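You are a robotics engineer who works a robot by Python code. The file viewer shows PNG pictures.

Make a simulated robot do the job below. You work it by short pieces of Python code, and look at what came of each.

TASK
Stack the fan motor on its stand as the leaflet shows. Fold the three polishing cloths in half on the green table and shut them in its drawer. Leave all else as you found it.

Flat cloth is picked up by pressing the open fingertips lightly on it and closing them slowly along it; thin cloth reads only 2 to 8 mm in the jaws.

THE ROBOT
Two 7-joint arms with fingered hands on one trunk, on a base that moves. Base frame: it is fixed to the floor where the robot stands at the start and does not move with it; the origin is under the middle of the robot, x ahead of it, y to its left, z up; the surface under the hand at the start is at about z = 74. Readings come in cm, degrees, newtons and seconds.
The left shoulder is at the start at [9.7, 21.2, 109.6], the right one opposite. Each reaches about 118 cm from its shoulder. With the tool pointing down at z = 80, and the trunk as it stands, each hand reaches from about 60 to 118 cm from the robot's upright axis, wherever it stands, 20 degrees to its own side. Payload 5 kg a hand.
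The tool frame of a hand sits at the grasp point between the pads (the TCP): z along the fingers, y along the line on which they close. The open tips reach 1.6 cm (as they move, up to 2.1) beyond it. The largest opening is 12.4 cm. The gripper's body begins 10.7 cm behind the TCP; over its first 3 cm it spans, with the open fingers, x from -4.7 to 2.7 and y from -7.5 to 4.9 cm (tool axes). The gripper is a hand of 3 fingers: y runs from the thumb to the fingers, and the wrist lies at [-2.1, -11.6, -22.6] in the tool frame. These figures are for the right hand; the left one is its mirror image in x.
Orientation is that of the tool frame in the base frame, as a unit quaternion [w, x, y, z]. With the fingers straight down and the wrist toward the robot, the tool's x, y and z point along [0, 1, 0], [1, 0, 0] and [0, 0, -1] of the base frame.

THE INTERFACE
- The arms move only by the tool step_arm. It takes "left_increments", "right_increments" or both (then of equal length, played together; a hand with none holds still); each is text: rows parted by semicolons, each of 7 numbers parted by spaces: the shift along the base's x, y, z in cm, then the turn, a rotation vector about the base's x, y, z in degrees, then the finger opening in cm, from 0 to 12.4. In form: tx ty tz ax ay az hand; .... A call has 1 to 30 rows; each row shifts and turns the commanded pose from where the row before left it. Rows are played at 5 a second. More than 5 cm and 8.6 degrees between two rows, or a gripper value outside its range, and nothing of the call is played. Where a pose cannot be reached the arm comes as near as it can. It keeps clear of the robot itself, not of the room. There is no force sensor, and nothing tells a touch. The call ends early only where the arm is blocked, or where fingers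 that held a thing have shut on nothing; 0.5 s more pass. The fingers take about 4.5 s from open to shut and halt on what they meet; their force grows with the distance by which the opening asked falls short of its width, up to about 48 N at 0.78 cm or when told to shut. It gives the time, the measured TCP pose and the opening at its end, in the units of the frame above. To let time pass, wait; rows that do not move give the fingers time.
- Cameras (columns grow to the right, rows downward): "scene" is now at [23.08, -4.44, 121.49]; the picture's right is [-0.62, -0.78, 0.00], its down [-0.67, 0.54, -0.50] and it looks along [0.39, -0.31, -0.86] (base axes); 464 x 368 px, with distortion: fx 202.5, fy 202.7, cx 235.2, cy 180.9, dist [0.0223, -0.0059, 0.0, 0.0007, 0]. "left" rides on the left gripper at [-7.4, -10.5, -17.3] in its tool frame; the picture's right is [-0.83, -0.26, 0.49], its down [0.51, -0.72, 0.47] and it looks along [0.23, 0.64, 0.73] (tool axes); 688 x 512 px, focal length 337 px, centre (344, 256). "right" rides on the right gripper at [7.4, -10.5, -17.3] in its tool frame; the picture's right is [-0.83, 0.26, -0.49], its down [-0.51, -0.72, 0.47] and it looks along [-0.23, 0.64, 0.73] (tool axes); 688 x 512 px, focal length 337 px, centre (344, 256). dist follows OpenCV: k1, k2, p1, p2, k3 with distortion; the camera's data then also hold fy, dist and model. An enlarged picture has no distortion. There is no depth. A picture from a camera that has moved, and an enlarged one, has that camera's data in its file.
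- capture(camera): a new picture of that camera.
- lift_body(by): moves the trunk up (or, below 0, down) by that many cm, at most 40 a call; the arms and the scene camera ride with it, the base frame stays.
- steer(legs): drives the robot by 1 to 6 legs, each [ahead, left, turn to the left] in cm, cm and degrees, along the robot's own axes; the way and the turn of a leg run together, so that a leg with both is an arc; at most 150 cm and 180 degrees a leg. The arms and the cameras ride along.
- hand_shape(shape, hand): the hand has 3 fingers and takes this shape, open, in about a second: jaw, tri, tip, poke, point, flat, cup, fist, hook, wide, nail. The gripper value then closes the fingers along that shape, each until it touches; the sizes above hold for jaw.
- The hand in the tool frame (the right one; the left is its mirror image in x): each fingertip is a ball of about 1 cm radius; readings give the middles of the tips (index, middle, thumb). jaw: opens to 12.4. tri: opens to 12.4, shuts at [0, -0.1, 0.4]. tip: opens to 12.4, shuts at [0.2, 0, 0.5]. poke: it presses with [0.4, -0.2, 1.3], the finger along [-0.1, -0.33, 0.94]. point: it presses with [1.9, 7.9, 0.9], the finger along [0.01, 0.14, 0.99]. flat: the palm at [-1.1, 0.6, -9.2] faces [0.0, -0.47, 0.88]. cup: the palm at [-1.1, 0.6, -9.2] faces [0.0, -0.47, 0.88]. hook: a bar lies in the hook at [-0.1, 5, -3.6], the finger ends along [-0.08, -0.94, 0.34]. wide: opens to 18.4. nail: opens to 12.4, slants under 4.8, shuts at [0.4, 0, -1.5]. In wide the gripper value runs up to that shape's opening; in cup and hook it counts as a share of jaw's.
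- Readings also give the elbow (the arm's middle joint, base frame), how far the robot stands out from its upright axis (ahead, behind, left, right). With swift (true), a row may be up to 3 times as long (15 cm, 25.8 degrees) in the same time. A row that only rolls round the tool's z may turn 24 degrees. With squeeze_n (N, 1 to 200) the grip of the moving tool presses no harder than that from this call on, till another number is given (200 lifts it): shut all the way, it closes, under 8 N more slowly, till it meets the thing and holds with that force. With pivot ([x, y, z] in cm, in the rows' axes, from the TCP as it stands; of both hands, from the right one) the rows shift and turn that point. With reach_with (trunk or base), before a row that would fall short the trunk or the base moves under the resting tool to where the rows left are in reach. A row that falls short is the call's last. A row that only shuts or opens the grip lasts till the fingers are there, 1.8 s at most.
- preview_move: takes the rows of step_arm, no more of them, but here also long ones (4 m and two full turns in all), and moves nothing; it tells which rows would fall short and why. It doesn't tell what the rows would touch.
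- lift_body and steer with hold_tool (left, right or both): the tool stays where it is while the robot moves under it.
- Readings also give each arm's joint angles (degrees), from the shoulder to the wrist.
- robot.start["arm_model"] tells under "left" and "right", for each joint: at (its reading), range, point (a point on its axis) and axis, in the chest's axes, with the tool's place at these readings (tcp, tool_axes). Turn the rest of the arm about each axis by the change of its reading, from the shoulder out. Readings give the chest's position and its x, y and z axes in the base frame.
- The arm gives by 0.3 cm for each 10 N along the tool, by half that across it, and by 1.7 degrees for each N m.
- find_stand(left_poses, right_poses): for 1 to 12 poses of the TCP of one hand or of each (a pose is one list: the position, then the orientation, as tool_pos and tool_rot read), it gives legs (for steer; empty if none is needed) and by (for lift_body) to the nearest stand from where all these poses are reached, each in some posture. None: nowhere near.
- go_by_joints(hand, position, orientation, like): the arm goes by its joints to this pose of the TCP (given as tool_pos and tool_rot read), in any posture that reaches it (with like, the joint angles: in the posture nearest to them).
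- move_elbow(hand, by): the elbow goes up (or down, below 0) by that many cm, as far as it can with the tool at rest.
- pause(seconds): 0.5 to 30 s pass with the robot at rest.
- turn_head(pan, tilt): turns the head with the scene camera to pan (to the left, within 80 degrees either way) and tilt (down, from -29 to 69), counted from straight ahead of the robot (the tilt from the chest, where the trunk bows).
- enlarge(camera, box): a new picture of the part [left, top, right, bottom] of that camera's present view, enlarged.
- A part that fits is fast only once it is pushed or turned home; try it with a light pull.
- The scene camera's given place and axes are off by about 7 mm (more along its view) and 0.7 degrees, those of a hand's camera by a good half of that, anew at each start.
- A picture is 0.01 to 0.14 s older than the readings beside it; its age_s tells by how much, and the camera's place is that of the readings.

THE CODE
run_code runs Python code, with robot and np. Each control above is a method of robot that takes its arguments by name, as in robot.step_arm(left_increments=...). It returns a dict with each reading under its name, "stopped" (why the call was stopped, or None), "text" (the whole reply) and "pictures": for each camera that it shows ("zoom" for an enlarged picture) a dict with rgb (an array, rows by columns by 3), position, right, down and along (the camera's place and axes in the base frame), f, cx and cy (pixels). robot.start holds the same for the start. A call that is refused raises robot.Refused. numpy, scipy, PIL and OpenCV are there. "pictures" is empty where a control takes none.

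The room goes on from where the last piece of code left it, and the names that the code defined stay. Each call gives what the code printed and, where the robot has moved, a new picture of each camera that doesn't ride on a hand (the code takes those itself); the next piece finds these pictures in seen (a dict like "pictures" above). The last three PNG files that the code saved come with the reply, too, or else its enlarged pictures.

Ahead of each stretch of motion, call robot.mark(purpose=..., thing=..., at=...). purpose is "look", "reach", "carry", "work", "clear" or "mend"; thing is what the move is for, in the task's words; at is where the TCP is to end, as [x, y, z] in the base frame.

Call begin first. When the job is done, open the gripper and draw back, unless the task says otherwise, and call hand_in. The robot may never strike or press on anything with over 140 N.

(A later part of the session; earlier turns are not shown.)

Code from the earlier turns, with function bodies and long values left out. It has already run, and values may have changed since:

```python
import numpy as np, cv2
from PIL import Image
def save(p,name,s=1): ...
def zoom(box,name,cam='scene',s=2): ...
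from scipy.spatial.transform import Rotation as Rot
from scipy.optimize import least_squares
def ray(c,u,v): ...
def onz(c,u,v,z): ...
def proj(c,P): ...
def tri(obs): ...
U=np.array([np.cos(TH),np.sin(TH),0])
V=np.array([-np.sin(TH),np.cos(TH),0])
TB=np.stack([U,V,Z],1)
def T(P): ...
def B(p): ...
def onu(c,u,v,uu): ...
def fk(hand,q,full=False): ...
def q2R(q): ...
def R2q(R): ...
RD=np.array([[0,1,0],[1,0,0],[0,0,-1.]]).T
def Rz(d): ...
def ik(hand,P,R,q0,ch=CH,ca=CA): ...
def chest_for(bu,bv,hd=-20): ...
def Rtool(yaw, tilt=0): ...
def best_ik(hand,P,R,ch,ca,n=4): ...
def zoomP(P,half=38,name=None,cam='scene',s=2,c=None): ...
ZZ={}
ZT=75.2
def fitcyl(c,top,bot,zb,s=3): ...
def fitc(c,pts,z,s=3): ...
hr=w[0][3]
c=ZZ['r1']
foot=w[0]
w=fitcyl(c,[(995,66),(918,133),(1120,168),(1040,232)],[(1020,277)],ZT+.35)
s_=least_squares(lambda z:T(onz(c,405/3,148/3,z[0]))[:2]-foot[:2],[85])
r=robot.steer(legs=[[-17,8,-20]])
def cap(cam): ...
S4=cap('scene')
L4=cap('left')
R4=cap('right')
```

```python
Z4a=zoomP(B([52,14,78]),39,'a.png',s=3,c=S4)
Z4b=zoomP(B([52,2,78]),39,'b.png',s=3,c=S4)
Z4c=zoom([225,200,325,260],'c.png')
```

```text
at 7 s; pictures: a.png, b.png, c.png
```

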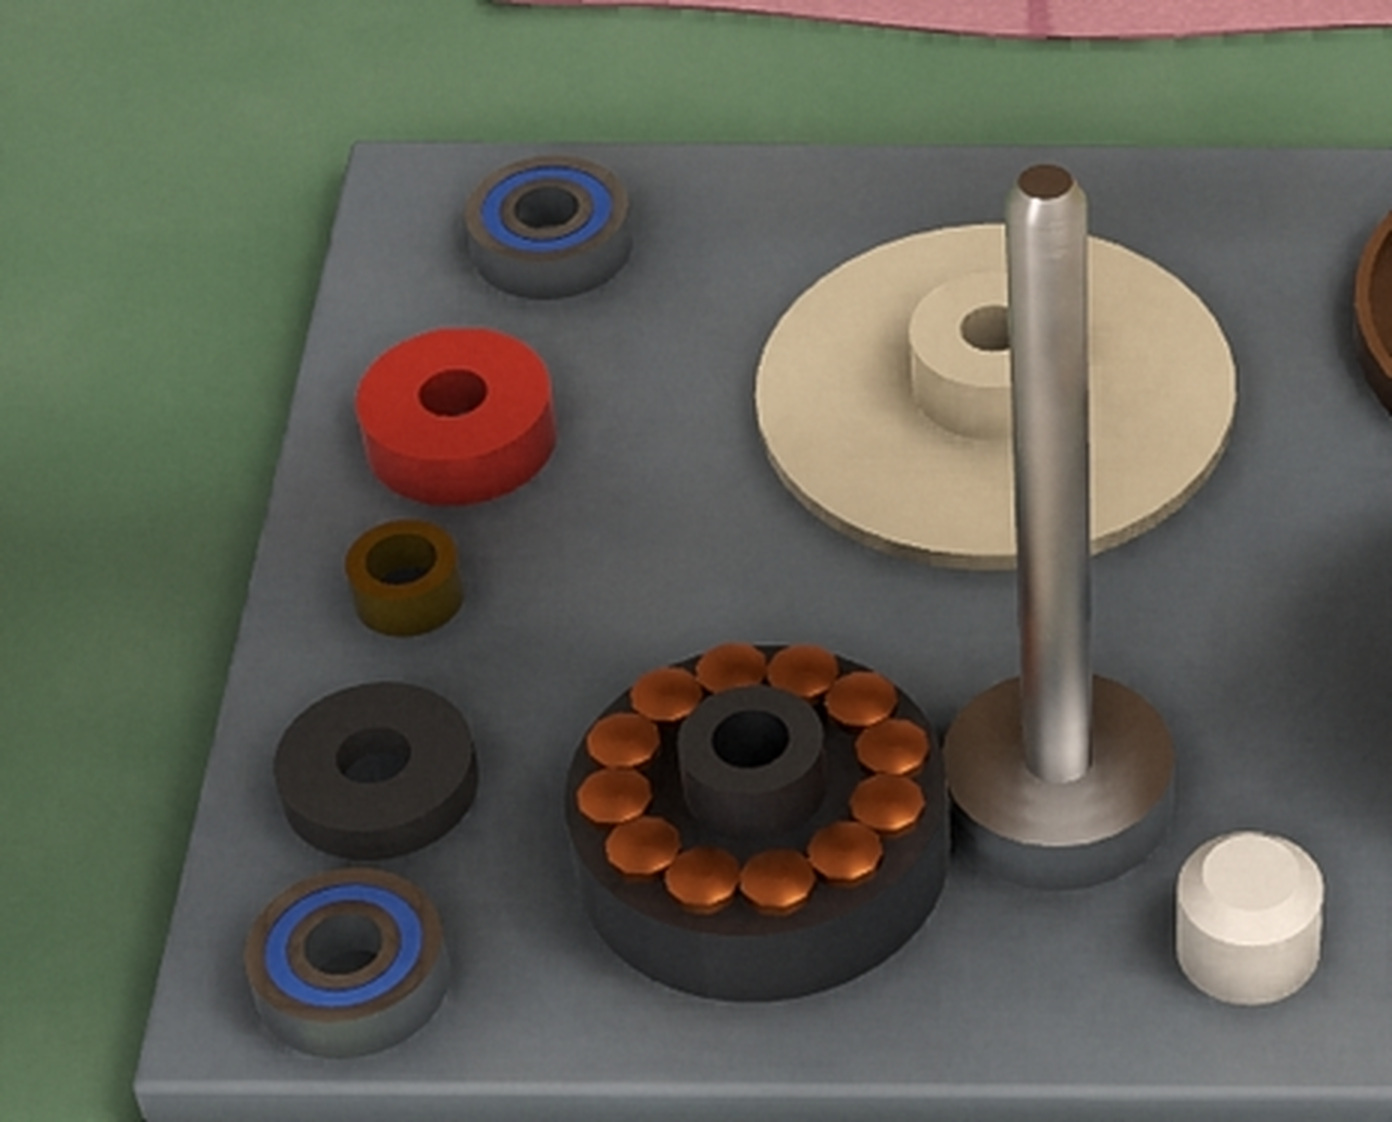

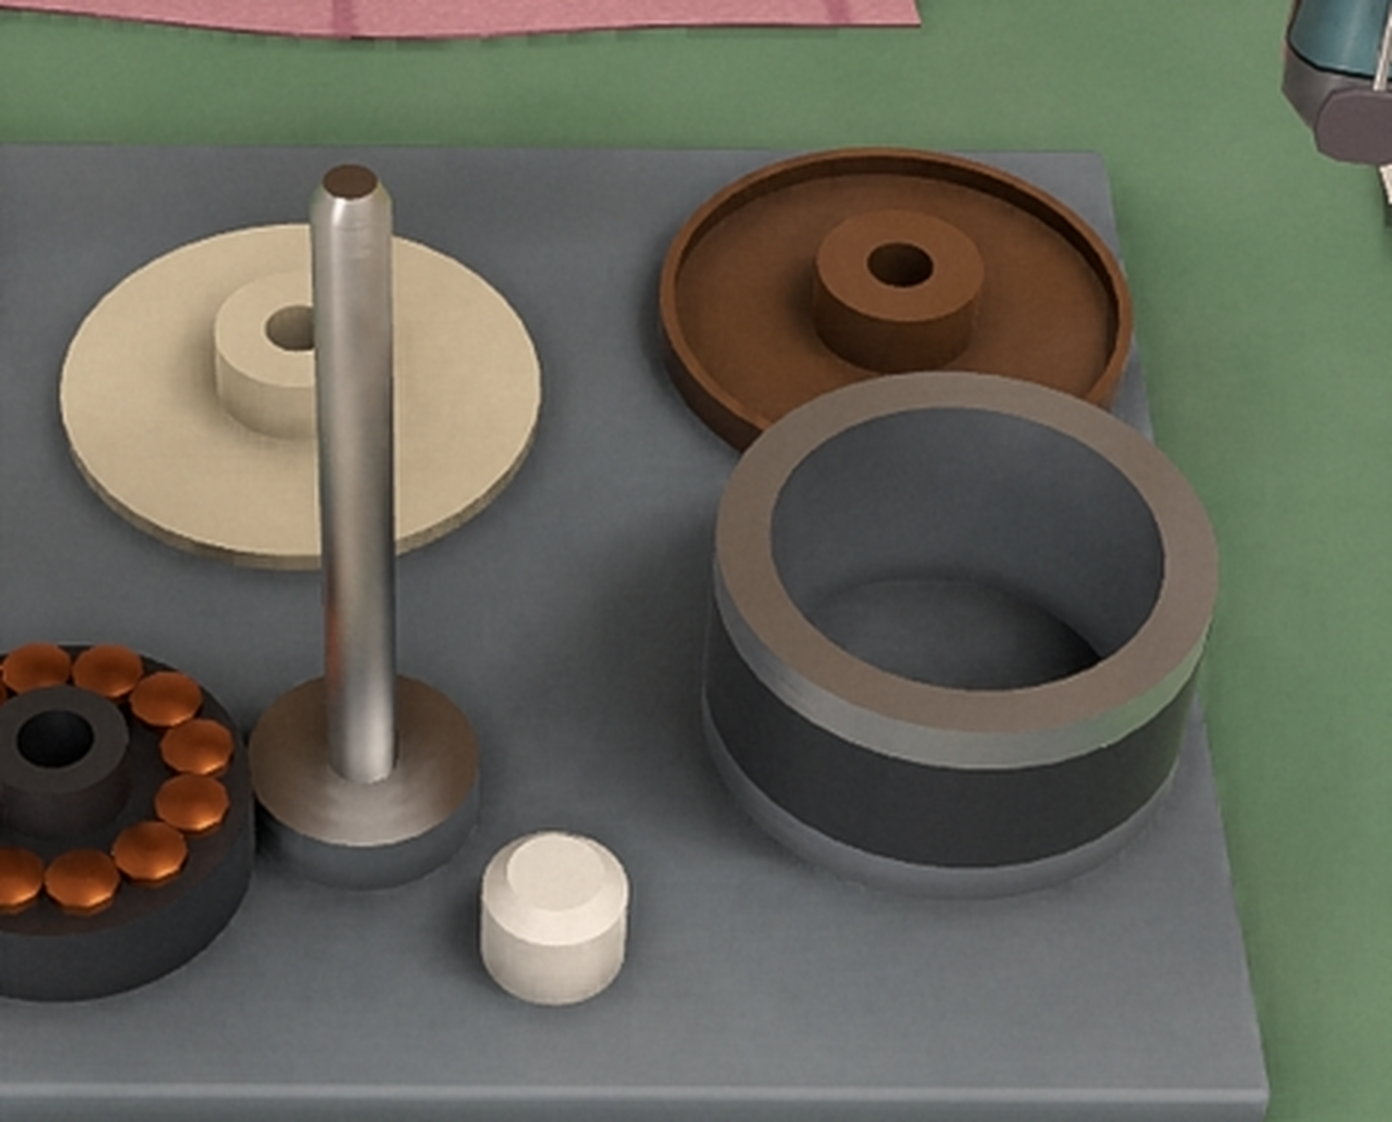

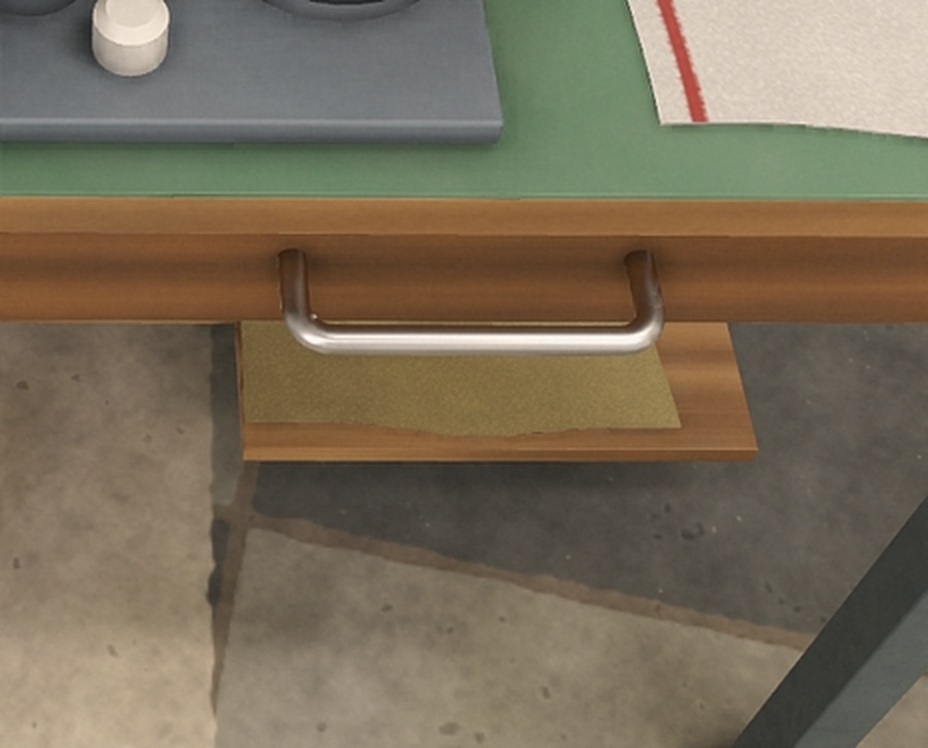

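```python
from scipy.ndimage import map_coordinates, gaussian_filter
def circ(P,r,ang,n=None):
    # P base coords; angles in table frame (deg); optional normal
    a=np.radians(ang); e1,e2=U,V
    if n is not None:
        n=n/np.linalg.norm(n); e1=U-n*(U@n); e1/=np.linalg.norm(e1); e2=np.cross(n,e1)
    return P+r*(np.cos(a)[:,None]*e1+np.sin(a)[:,None]*e2)
def smooth(c):
    if '_sm' not in c: c['_sm']=gaussian_filter(np.sqrt(c['rgb'].astype(float))*16,(0.8,0.8,0))
    return c['_sm']
def edges(c,P,r,ang,w,n=None,thr=1.2):
    im=smooth(c);H,W=im.shape[:2]
    p=proj(c,circ(P,r,ang,n)); t=proj(c,circ(P,r,ang+0.5,n))-p; t/=np.linalg.norm(t,axis=1)[:,None]
    nn=np.stack([t[:,1],-t[:,0]],1); s=np.arange(-w-1,w+1.01,0.25)
    prof=0
    for k in (-1,0,1):
        q=p[:,None,:]+s[None,:,None]*nn[:,None,:]+k*t[:,None,:]
        prof=prof+np.stack([map_coordinates(im[...,ch],[q[...,1]-.5,q[...,0]-.5],order=1,mode='nearest') for ch in range(3)],-1)/3
    g=np.linalg.norm(prof[:,8:]-prof[:,:-8],axis=2)/2; ss=s[4:-4]
    gw=g*np.exp(-0.5*(ss/(0.8*w))**2)
    i=gw.argmax(1); out=[];idx=[]
    for j,k in enumerate(i):
        while 0<k<len(ss)-1 and max(g[j,k-1],g[j,k+1])>g[j,k]: k=k-1 if g[j,k-1]>g[j,k+1] else k+1
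        if 0<k<len(ss)-1 and g[j,k]>thr and 2<p[j,0]<W-2 and 2<p[j,1]<H-2:
            out.append(p[j]+ss[k]*nn[j]); idx.append(j)
    return np.array(out).reshape(-1,2),np.array(idx,int),nn[idx] if len(idx) else np.zeros((0,2))
def cfit(c,P,r,ang=None,ws=(5,3,2),fixr=False):
    if ang is None: ang=np.arange(0,360,4.)
    P=np.array(P,float)
    for w in ws:
        e,idx,nn=edges(c,P,r,ang,w)
        def f(x):
            return ((proj(c,circ(P+[x[0],x[1],0],r if fixr else x[2],ang[idx]))-e)*nn).sum(1)
        s=least_squares(f,[0,0,r],loss='cauchy',f_scale=0.5)
        P=P+[s.x[0],s.x[1],0]; r=r if fixr else s.x[2]
    return P,r,float((np.abs(s.fun)<0.7).sum()/len(ang))
def overlay(c,circs,name,s=2,pts=()):
    im=cv2.resize(c['rgb'].astype(np.uint8),None,fx=s,fy=s,interpolation=cv2.INTER_CUBIC)
    for cc in circs:
        P,r=cc[:2]; n=cc[2] if len(cc)>2 else None
        for q in proj(c,circ(np.array(P),r,np.arange(0,360,6.),n))*s:
            if np.abs(q).max()<1e4: cv2.circle(im,(int(q[0]),int(q[1])),1,(0,255,255),-1)
    for P in pts:
        q=proj(c,P)[0]*s; cv2.drawMarker(im,(int(q[0]),int(q[1])),(255,0,255),cv2.MARKER_CROSS,12,1)
    Image.fromarray(im).save(name)
# features: name:(u,v,z,r)
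F0=dict(wash=(48.9,19.69,76.02,1.67),b1=(44.67,19.5,76.16,1.26),brass=(53.39,19.91,76.16,.99),rotor=(47.51,12.92,78.06,.63),b2=(63,18.53,76.18,1.26),red=(57.5,19.54,76.36,1.8),cream=(58.83,9.47,75.55,4.55),foot=(48.7,7.91,76.38,1.95),ring=(50.8,-2.15,79.57,3.29),brown=(60.75,-1.91,76.9,.63),tip=(48.69,7.8,89.02,.4))
OBS=[]
def addobs(tag,c,clicks,s,show=None):
    cs=[]
    for n,uv in clicks.items():
        P=onz(c,uv[0]/s,uv[1]/s,F0[n][2]) if uv is not None else B(F0[n][:3])
        P,r,q=cfit(c,P,F0[n][3]); cs.append((P,r))
        print(tag,n,T(P),round(r,3),round(q,2))
        OBS.append((tag,c,n,proj(c,P)[0],r,q))
    if show: overlay(c,cs,show)
addobs('S3',ZZ['l1'],dict(wash=None,b1=None,brass=None,rotor=None),3)
addobs('S3',ZZ['l2'],dict(b2=None,red=None,cream=None),3)
addobs('S3',ZZ['r1'],dict(foot=None,ring=None,brown=None,tip=None),3)
addobs('S4',Z4a,dict(wash=(374,754),b1=(343,944),brass=(401,559),rotor=(750,739),b2=(546,207),red=(453,393),cream=(996,382),foot=(1058,756),tip=(1045,181)),3,'a.png')
addobs('S4',Z4b,dict(ring=(967,543),brown=(900,264)),3)
Z4l=zoom([225,380,400,512],'b.png',cam='left'); Z4m=zoom([320,270,510,450],'c.png',cam='left')
```

```text
S3 wash [48.87 19.71 76.02] 1.688 0.94
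S3 b1 [44.66 19.5  76.16] 1.267 1.0
S3 brass [53.38 19.91 76.16] 0.98 1.0
S3 rotor [47.52 12.92 78.06] 0.633 1.0
S3 b2 [62.96 18.52 76.18] 1.259 1.0
S3 red [57.48 19.54 76.36] 1.789 0.93
S3 cream [58.77  9.5  75.55] 4.562 0.89
S3 foot [48.69  7.95 76.38] 1.975 0.87
S3 ring [50.79 -2.14 79.57] 3.283 0.98
S3 brown [60.75 -1.92 76.9 ] 0.625 1.0
S3 tip [48.69  7.79 89.02] 0.388 0.94
S4 wash [49.03 19.58 76.02] 1.701 0.93
S4 b1 [44.78 19.36 76.16] 1.267 1.0
S4 brass [53.6  19.79 76.16] 0.983 1.0
S4 rotor [47.71 12.77 78.06] 0.632 1.0
S4 b2 [63.3  18.4  76.18] 1.274 0.99
S4 red [57.76 19.42 76.36] 1.803 0.94
S4 cream [59.04  9.31 75.55] 4.607 0.91
S4 foot [48.83  7.76 76.38] 1.984 0.88
S4 tip [48.88  7.62 89.02] 0.387 1.0
S4 ring [50.9  -2.4  79.57] 3.313 0.99
S4 brown [61.02 -2.17 76.9 ] 0.622 1.0
at 7 s; pictures: a.png, b.png, c.png
```

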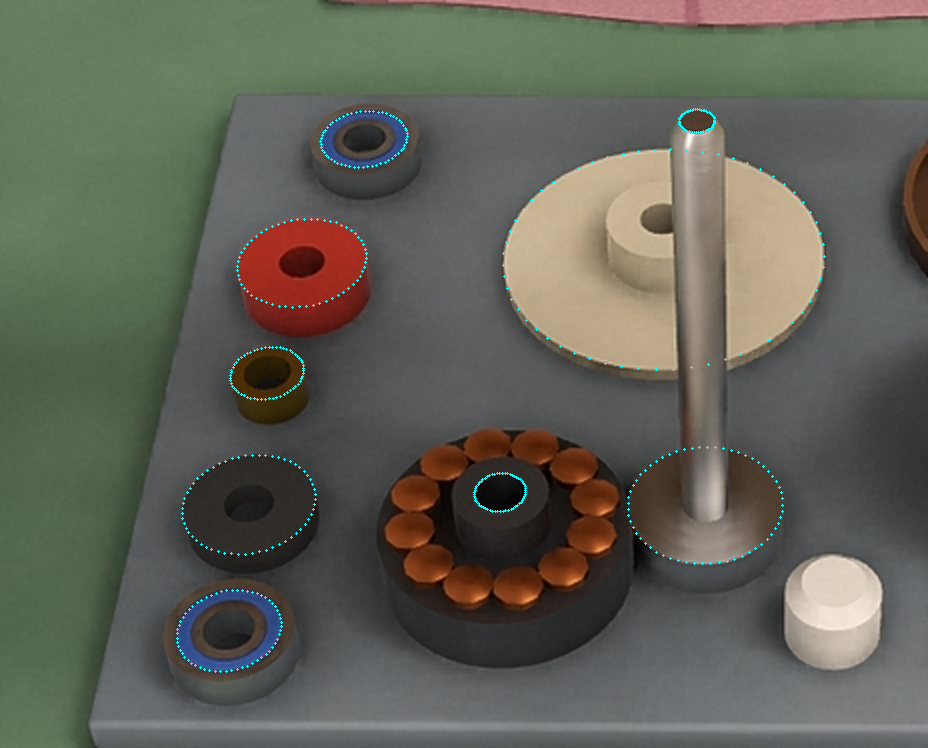

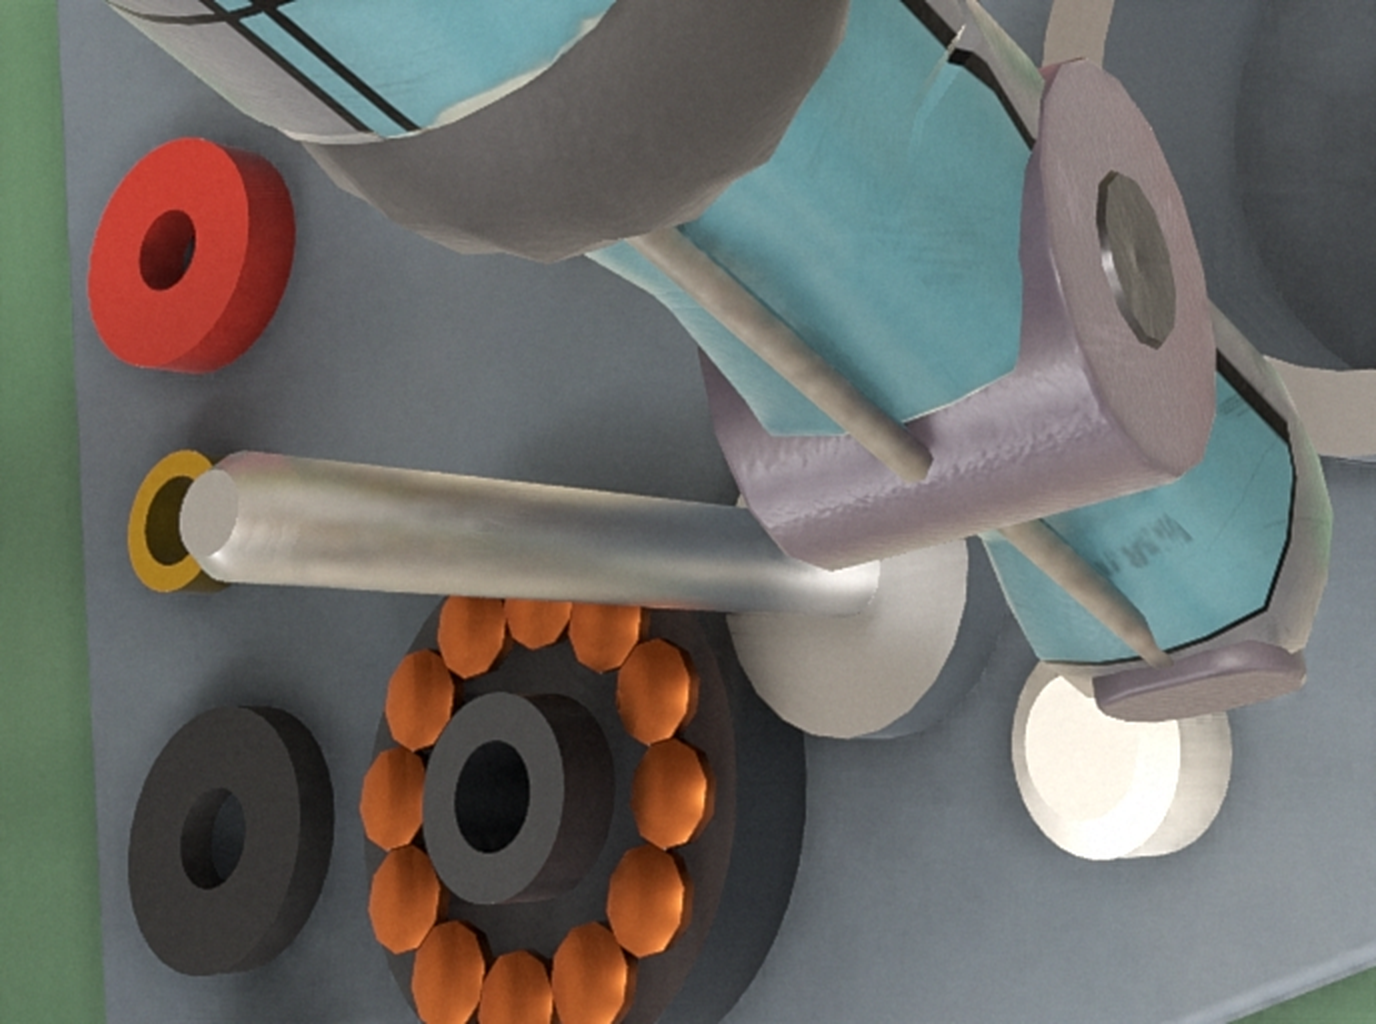

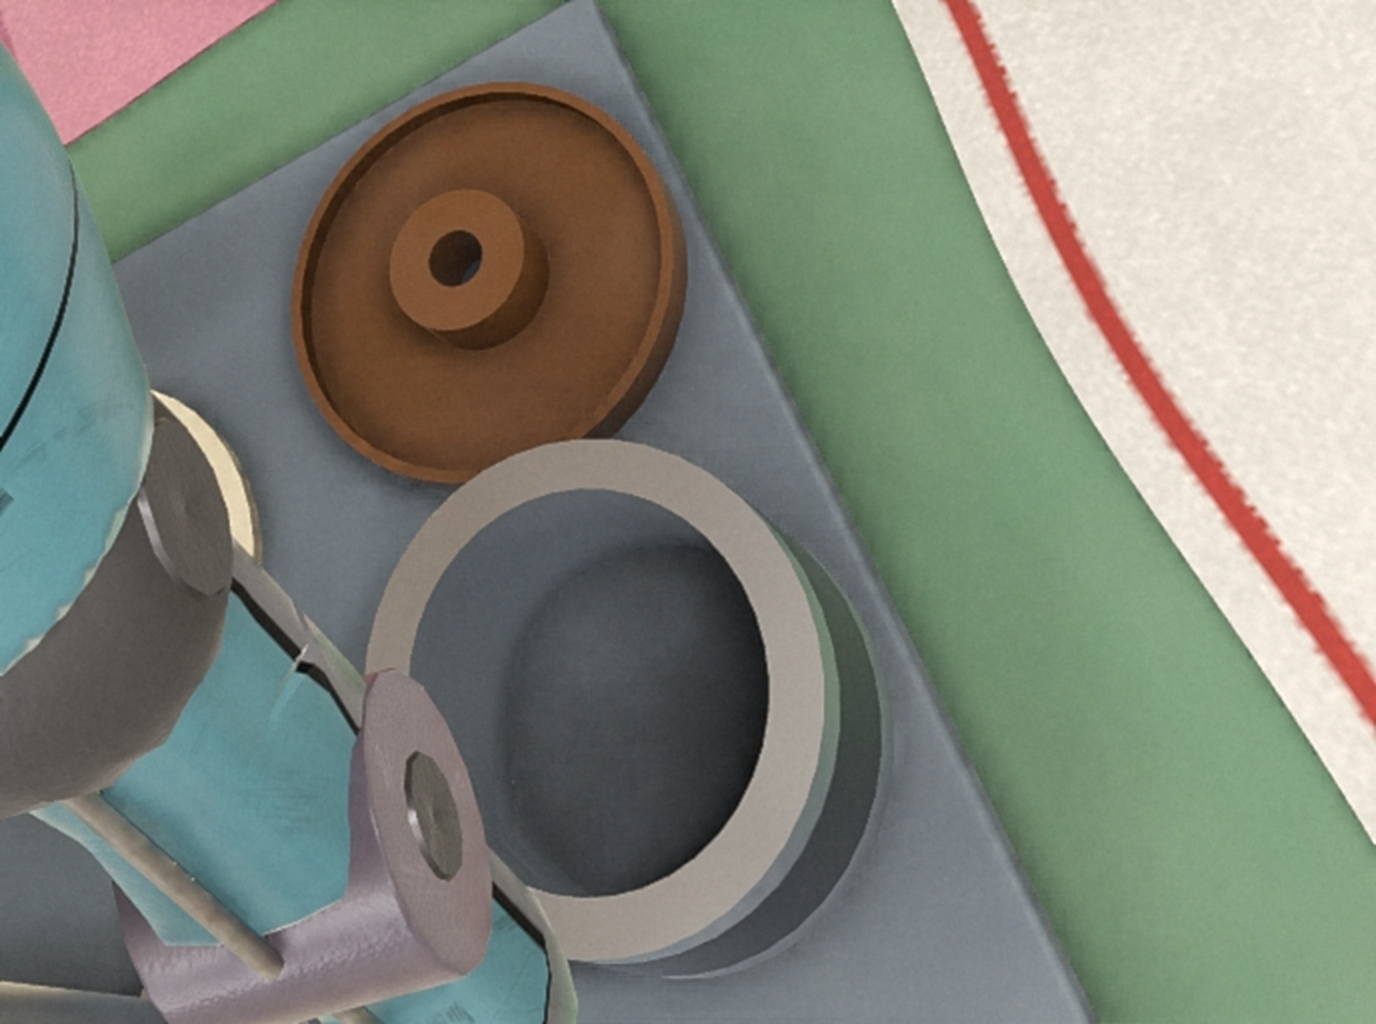

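```python
addobs('L4',Z4l,dict(red=(168,250),wash=(213,838),rotor=(492,797),tip=(209,514)),2,'a.png')
addobs('L4',Z4m,dict(brown=(455,258),ring=(590,690)),2,'b.png')
HT=dict(wash=.82,b1=.97,brass=.97,rotor=2.86,b2=.97,red=1.16,cream=.35,foot=1.18,ring=4.37,brown=1.7,tip=13.8)
def camR(c): 
    M=np.stack([c['right'],c['down'],c['along']],1); u_,_,vt=np.linalg.svd(M); return u_@vt
def adj(c,m,e=None):
    # m: mount offset in camera axes (3 cm,3 deg); e: view error in base axes
    R=camR(c); p=np.array(c['position'])+R@m[:3]; R=R@Rot.from_rotvec(np.radians(m[3:])).as_matrix()
    if e is not None: p=p+e[:3]; R=Rot.from_rotvec(np.radians(e[3:])).as_matrix()@R
    d=dict(c); d.update(position=p,right=R[:,0],down=R[:,1],along=R[:,2]); return d
def BA(verbose=True):
    names=list(F0); tags=sorted({o[0] for o in OBS})
    def unpack(x):
        X={n:x[3*i:3*i+3] for i,n in enumerate(names)};k=3*len(names)
        M={c:x[k+6*i:k+6*i+6] for i,c in enumerate('SLR')};k+=18
        E={t:x[k+6*i:k+6*i+6] for i,t in enumerate(tags)}
        return X,M,E,x[-1]
    def f(x):
        X,M,E,zt=unpack(x);res=[]
        for tag,c,n,uv,r,q in OBS:
            res+=list((proj(adj(c,M[tag[0]],E[tag]),B(X[n]))[0]-uv)/0.4)
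        for n in names: res.append((X[n][2]-zt-HT[n])/(0.04+0.01*HT[n]))
        res+=list((X['tip'][:2]-X['foot'][:2])/0.01)
        res+=list(M['S']/[.35,.35,.6,.45,.45,.45])
        for c in 'LR': res+=list(M[c]/[.2,.2,.3,.25,.25,.25])
        for t in tags: res+=list(E[t]/([.05]*3+[.05]*3 if t[0]=='S' else [.2]*3+[.2]*3))
        return np.array(res)
    x0=np.r_[np.concatenate([F0[n][:3] for n in names]),np.zeros(18+6*len(tags)),75.2]
    s=least_squares(f,x0,loss='soft_l1')
    X,M,E,zt=unpack(s.x)
    if verbose:
        print('rms',np.sqrt(np.mean(s.fun[:2*len(OBS)]**2))*.4,'zt',zt)
        for n in names: print(n,X[n],round(X[n][2]-zt,2))
        print(M);print(E)
    return X,M,E,zt
X,M,E,zt=BA()
```

```text
L4 red [57.23 18.71 76.36] 1.787 0.98
L4 wash [48.62 18.94 76.02] 1.687 0.96
L4 rotor [47.23 12.32 78.06] 0.634 1.0
L4 tip [48.56  7.39 89.02] 0.404 0.89
L4 brown [60.57 -2.85 76.9 ] 0.627 1.0
L4 ring [50.61 -3.01 79.57] 3.322 0.82
rms 0.06996528306216311 zt 75.14932558916688
wash [48.6  19.24 75.93] 0.78
b1 [44.33 19.04 76.11] 0.96
brass [53.1  19.42 76.12] 0.97
rotor [47.18 12.43 78.14] 2.99
b2 [62.75 17.99 76.13] 0.98
red [57.25 19.04 76.31] 1.16
cream [58.58  8.91 75.51] 0.36
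foot [48.45  7.39 76.31] 1.16
ring [50.66 -2.83 79.48] 4.33
brown [60.63 -2.62 76.88] 1.73
tip [48.45  7.39 89.15] 14.0
{'S': array([-0.21, -0.14, -0.57, -0.42,  0.54, -0.27]), 'L': array([ 0.06,  0.06,  0.03,  0.02, -0.31, -0.05]), 'R': array([-0.,  0., -0.,  0.,  0.,  0.])}
{'L4': array([-0.05,  0.  , -0.06,  0.04, -0.11,  0.08]), 'S3': array([-0.01, -0.01, -0.  , -0.  , -0.  ,  0.  ]), 'S4': array([ 0.01,  0.01,  0.01,  0.  ,  0.01, -0.  ])}
at 7 s; pictures: a.png, b.png
```

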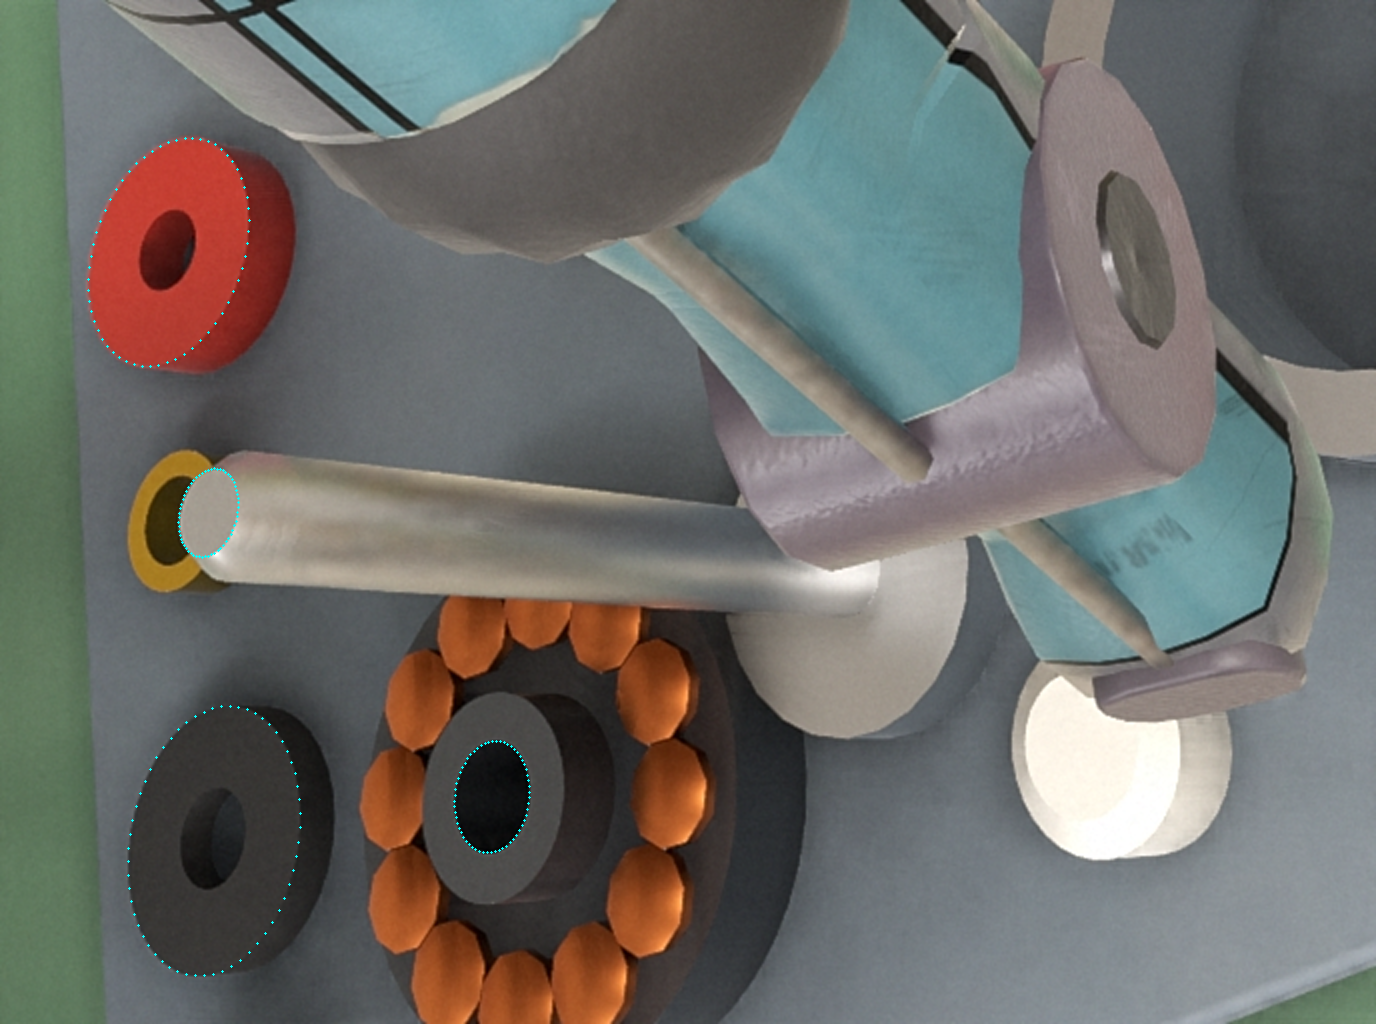

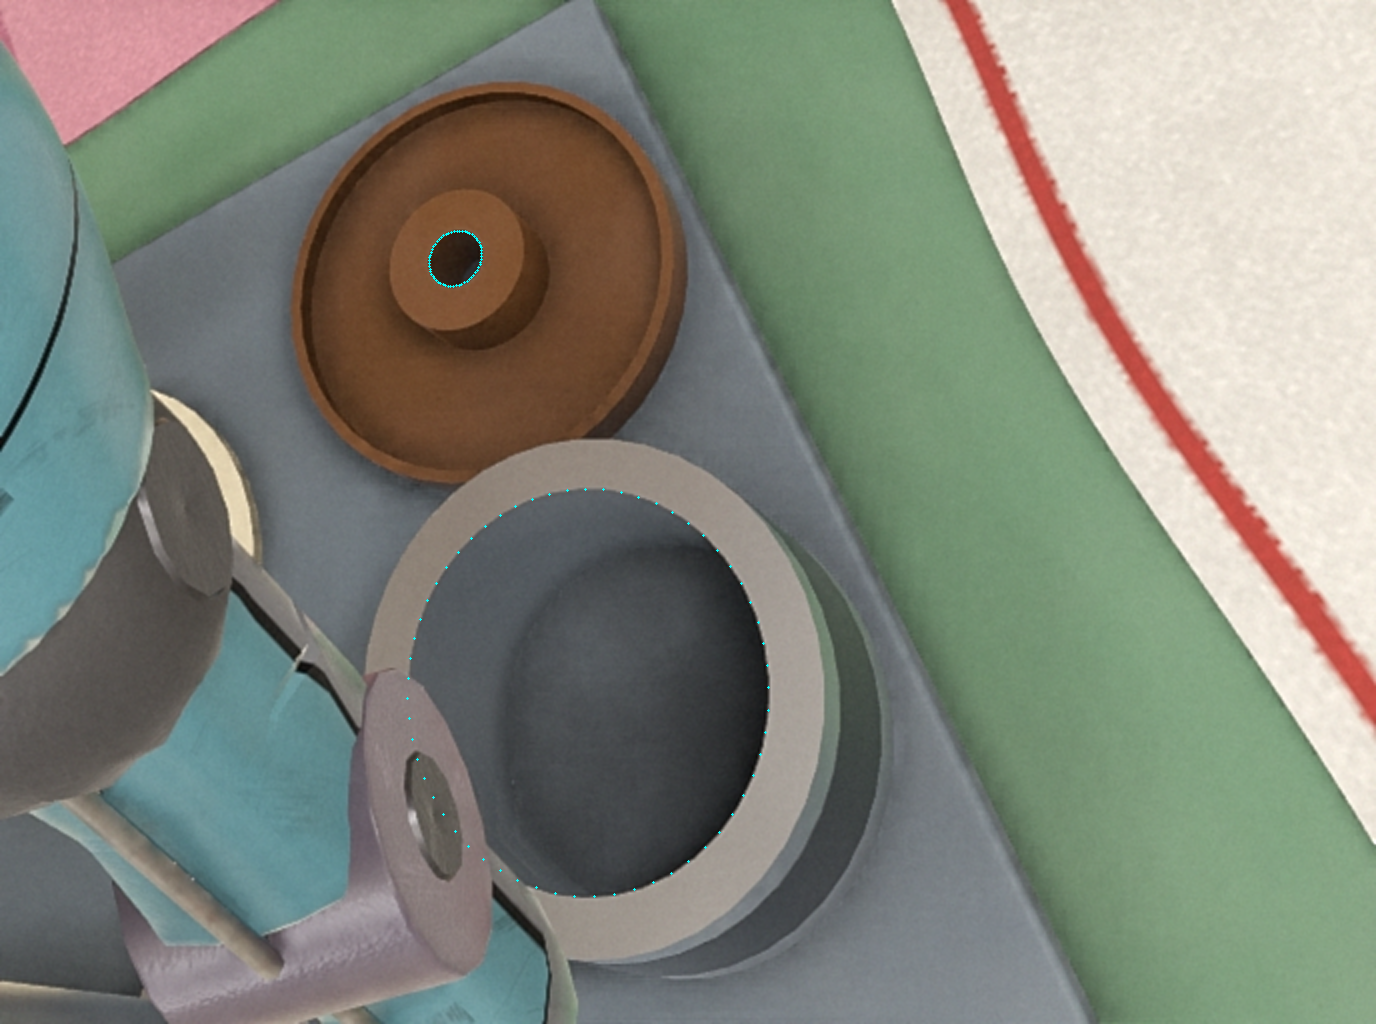

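```python
from scipy.spatial.transform import Slerp
LAST=r
CMD={h:[np.array(r[h+'_tool_pos'],float),q2R(r[h+'_tool_rot']),12.4] for h in ('left','right')}
def Rt(yaw,tilt=0,roll=0):
    # yaw rel. table; tilt>0 fingers lean toward +y tool; roll>0: fingers lean toward +x tool (top of hand toward -x)
    return Rz(-20+yaw)@Rot.from_euler('y',-tilt,degrees=True).as_matrix()@Rot.from_euler('x',roll,degrees=True).as_matrix()@RD
def path(hand,wps,v=3.5,w=7.5,blend=3.0,n=None,ease=True):
    P0,R0_,g0=CMD[hand]; Ps=[P0];Rs=[R0_];gs=[g0]
    for p_,R_,g_ in wps:
        Ps.append(Ps[-1] if p_ is None else B(p_));Rs.append(Rs[-1] if R_ is None else R_);gs.append(gs[-1] if g_ is None else g_)
    Ps=np.array(Ps);rot=Rot.from_matrix(np.array(Rs))
    L=[max(np.linalg.norm(Ps[i+1]-Ps[i])/v,np.degrees((rot[i+1]*rot[i].inv()).magnitude())/w,1e-3) for i in range(len(Ps)-1)]
    s=np.r_[0,np.cumsum(L)]; tot=s[-1]
    if n is None: n=int(np.ceil(tot+(1.0 if ease and tot>1 else 0)))
    n=max(n,1)
    wt=np.ones(n)
    if ease and n>=3: wt[0]=wt[-1]=0.5
    t=np.clip(np.cumsum(wt)/wt.sum()*tot,0,tot)
    def at(tt): return np.stack([np.interp(tt,s,Ps[:,k]) for k in range(3)],1)
    h=np.minimum(blend/v,np.minimum(t,tot-t))
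    Pp=np.mean([at(t+k*h) for k in np.linspace(-1,1,9)],0)
    Rr=Slerp(s,rot)(t).as_matrix(); gg=np.interp(t,s,gs)
    return list(zip(Pp,Rr,gg))
def rows(hand,pl):
    P,R,_=CMD[hand];out=[]
    for p_,R_,g_ in pl:
        out.append(' '.join('%.3f'%x for x in [*(p_-P),*np.degrees(Rot.from_matrix(R_@R.T).as_rotvec()),g_]));P,R=p_,R_
    return '; '.join(out)
def report(r,hands=('left','right')):
    if r['stopped']: print('STOPPED',r['stopped'])
    for h in hands:
        P=np.array(r[h+'_tool_pos']);R=q2R(r[h+'_tool_rot'])
        print(h,'t',r['t'],T(P),'err',T(P-CMD[h][0]),T(np.degrees(Rot.from_matrix(R@CMD[h][1].T).as_rotvec())),'gap',r[h+'_finger_gap'],'tips',r[h+'_fingertips'],'q',np.round(r[h+'_joint angles']).astype(int).tolist(),'elb',T(r[h+'_elbow']).round(0))
def play(left=None,right=None,preview=False,quiet=False,**kw):
    global LAST
    pl={h:p_ for h,p_ in (('left',left),('right',right)) if p_ is not None}
    n=max(len(p_) for p_ in pl.values())
    for h in pl: pl[h]=list(pl[h])+[pl[h][-1]]*(n-len(pl[h]))
    if preview:
        r=robot.preview_move(**{h+'_increments':rows(h,pl[h][:30]) for h in pl}); print(n,r['text']); return r
    for k in range(0,n,30):
        r=robot.step_arm(**{h+'_increments':rows(h,pl[h][k:k+30]) for h in pl},**kw); LAST=r
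        for h in pl: CMD[h]=list(pl[h][k:k+30][-1])
        if r['stopped']: break
    if not quiet or r['stopped']: report(r,list(pl))
    if r['stopped']:
        print(r['text'])
        for h in pl: CMD[h][:2]=np.array(r[h+'_tool_pos'],float),q2R(r[h+'_tool_rot'])
    return r
def mark(purpose,thing,p): robot.mark(purpose=purpose,thing=thing,at=[float(round(x,1)) for x in B(p)])
print(Rt(0,0,15)[:,2]@TB, Rt(0,15,0)[:,2]@TB)
pr=path('right',[([45,-30,90],Rt(50),9),([58,-13,88],Rt(85),6)])
pl=path('left',[([48.6,17,94.5],Rt(-35),6),([48.6,19.2,83],Rt(-52),4.6)],n=len(pr))
play(pl,pr,preview=True)
```

```text
[-0.    0.26 -0.97] [ 0.26 -0.   -0.97]
16 every row is in reach
left fingertips at the last pose, as now bent (base frame): [[53.5, -5.6, 82.7], [55.9, -4.9, 82.6], [49.9, 8.3, 82.8]]
right fingertips at the last pose, as now bent (base frame): [[52.1, -25.2, 87.7], [54.4, -26.2, 87.6], [46.9, -38.6, 87.9]]
at 7 s; pictures: scene
```

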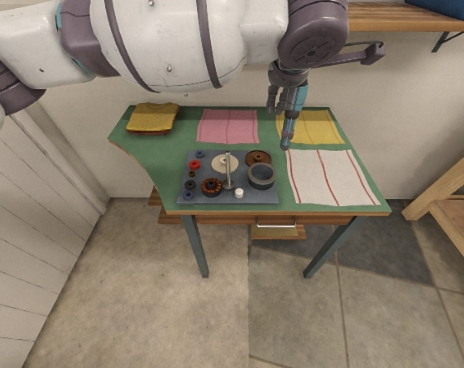

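```python
mark('reach','the black washer',[48.6,19.2,83])
r=robot.hand_shape(shape='tip',hand='left'); print(r['left_fingertips'],r['left_finger_gap'])
r=play(pl,pr)
S5=cap('scene');L5=cap('left');R5=cap('right')
zoomP(B([50,12,84]),75,'a.png',s=3,c=S5);save(L5,'b.png',2);save(R5,'c.png',2)
print(r['chest position'],S5['position'])
```

```text
[[-0.1, 6.89, 0.38], [1.26, -0.41, -5.07], [0.02, -7.24, 0.19]] 12.2
left t 12.0 [48.5  19.23 83.05] err [-0.1   0.03  0.05] [-0.3  -0.17  0.06] gap 4.46 tips [[0.06, 3.3, 0.51], [1.24, -0.42, -5.69], [0.03, -3.36, 0.4]] q [115, 60, -83, 121, 79, -54, 10] elb [ 18.  66. 105.]
right t 12.0 [ 57.85 -12.98  88.09] err [-0.15  0.02  0.09] [-0.23 -0.03  0.04] gap 5.87 tips [[0.84, 3.84, 0.51], [-1.66, 3.91, 0.49], [0.01, -3.9, 0.52]] q [-19, 139, 37, 95, -23, 45, 106] elb [ 25. -46. 129.]
[-7.49, 8.05, 110.69] [  9.38   2.13 123.06]
at 12 s; pictures: scene, a.png, b.png, c.png
```

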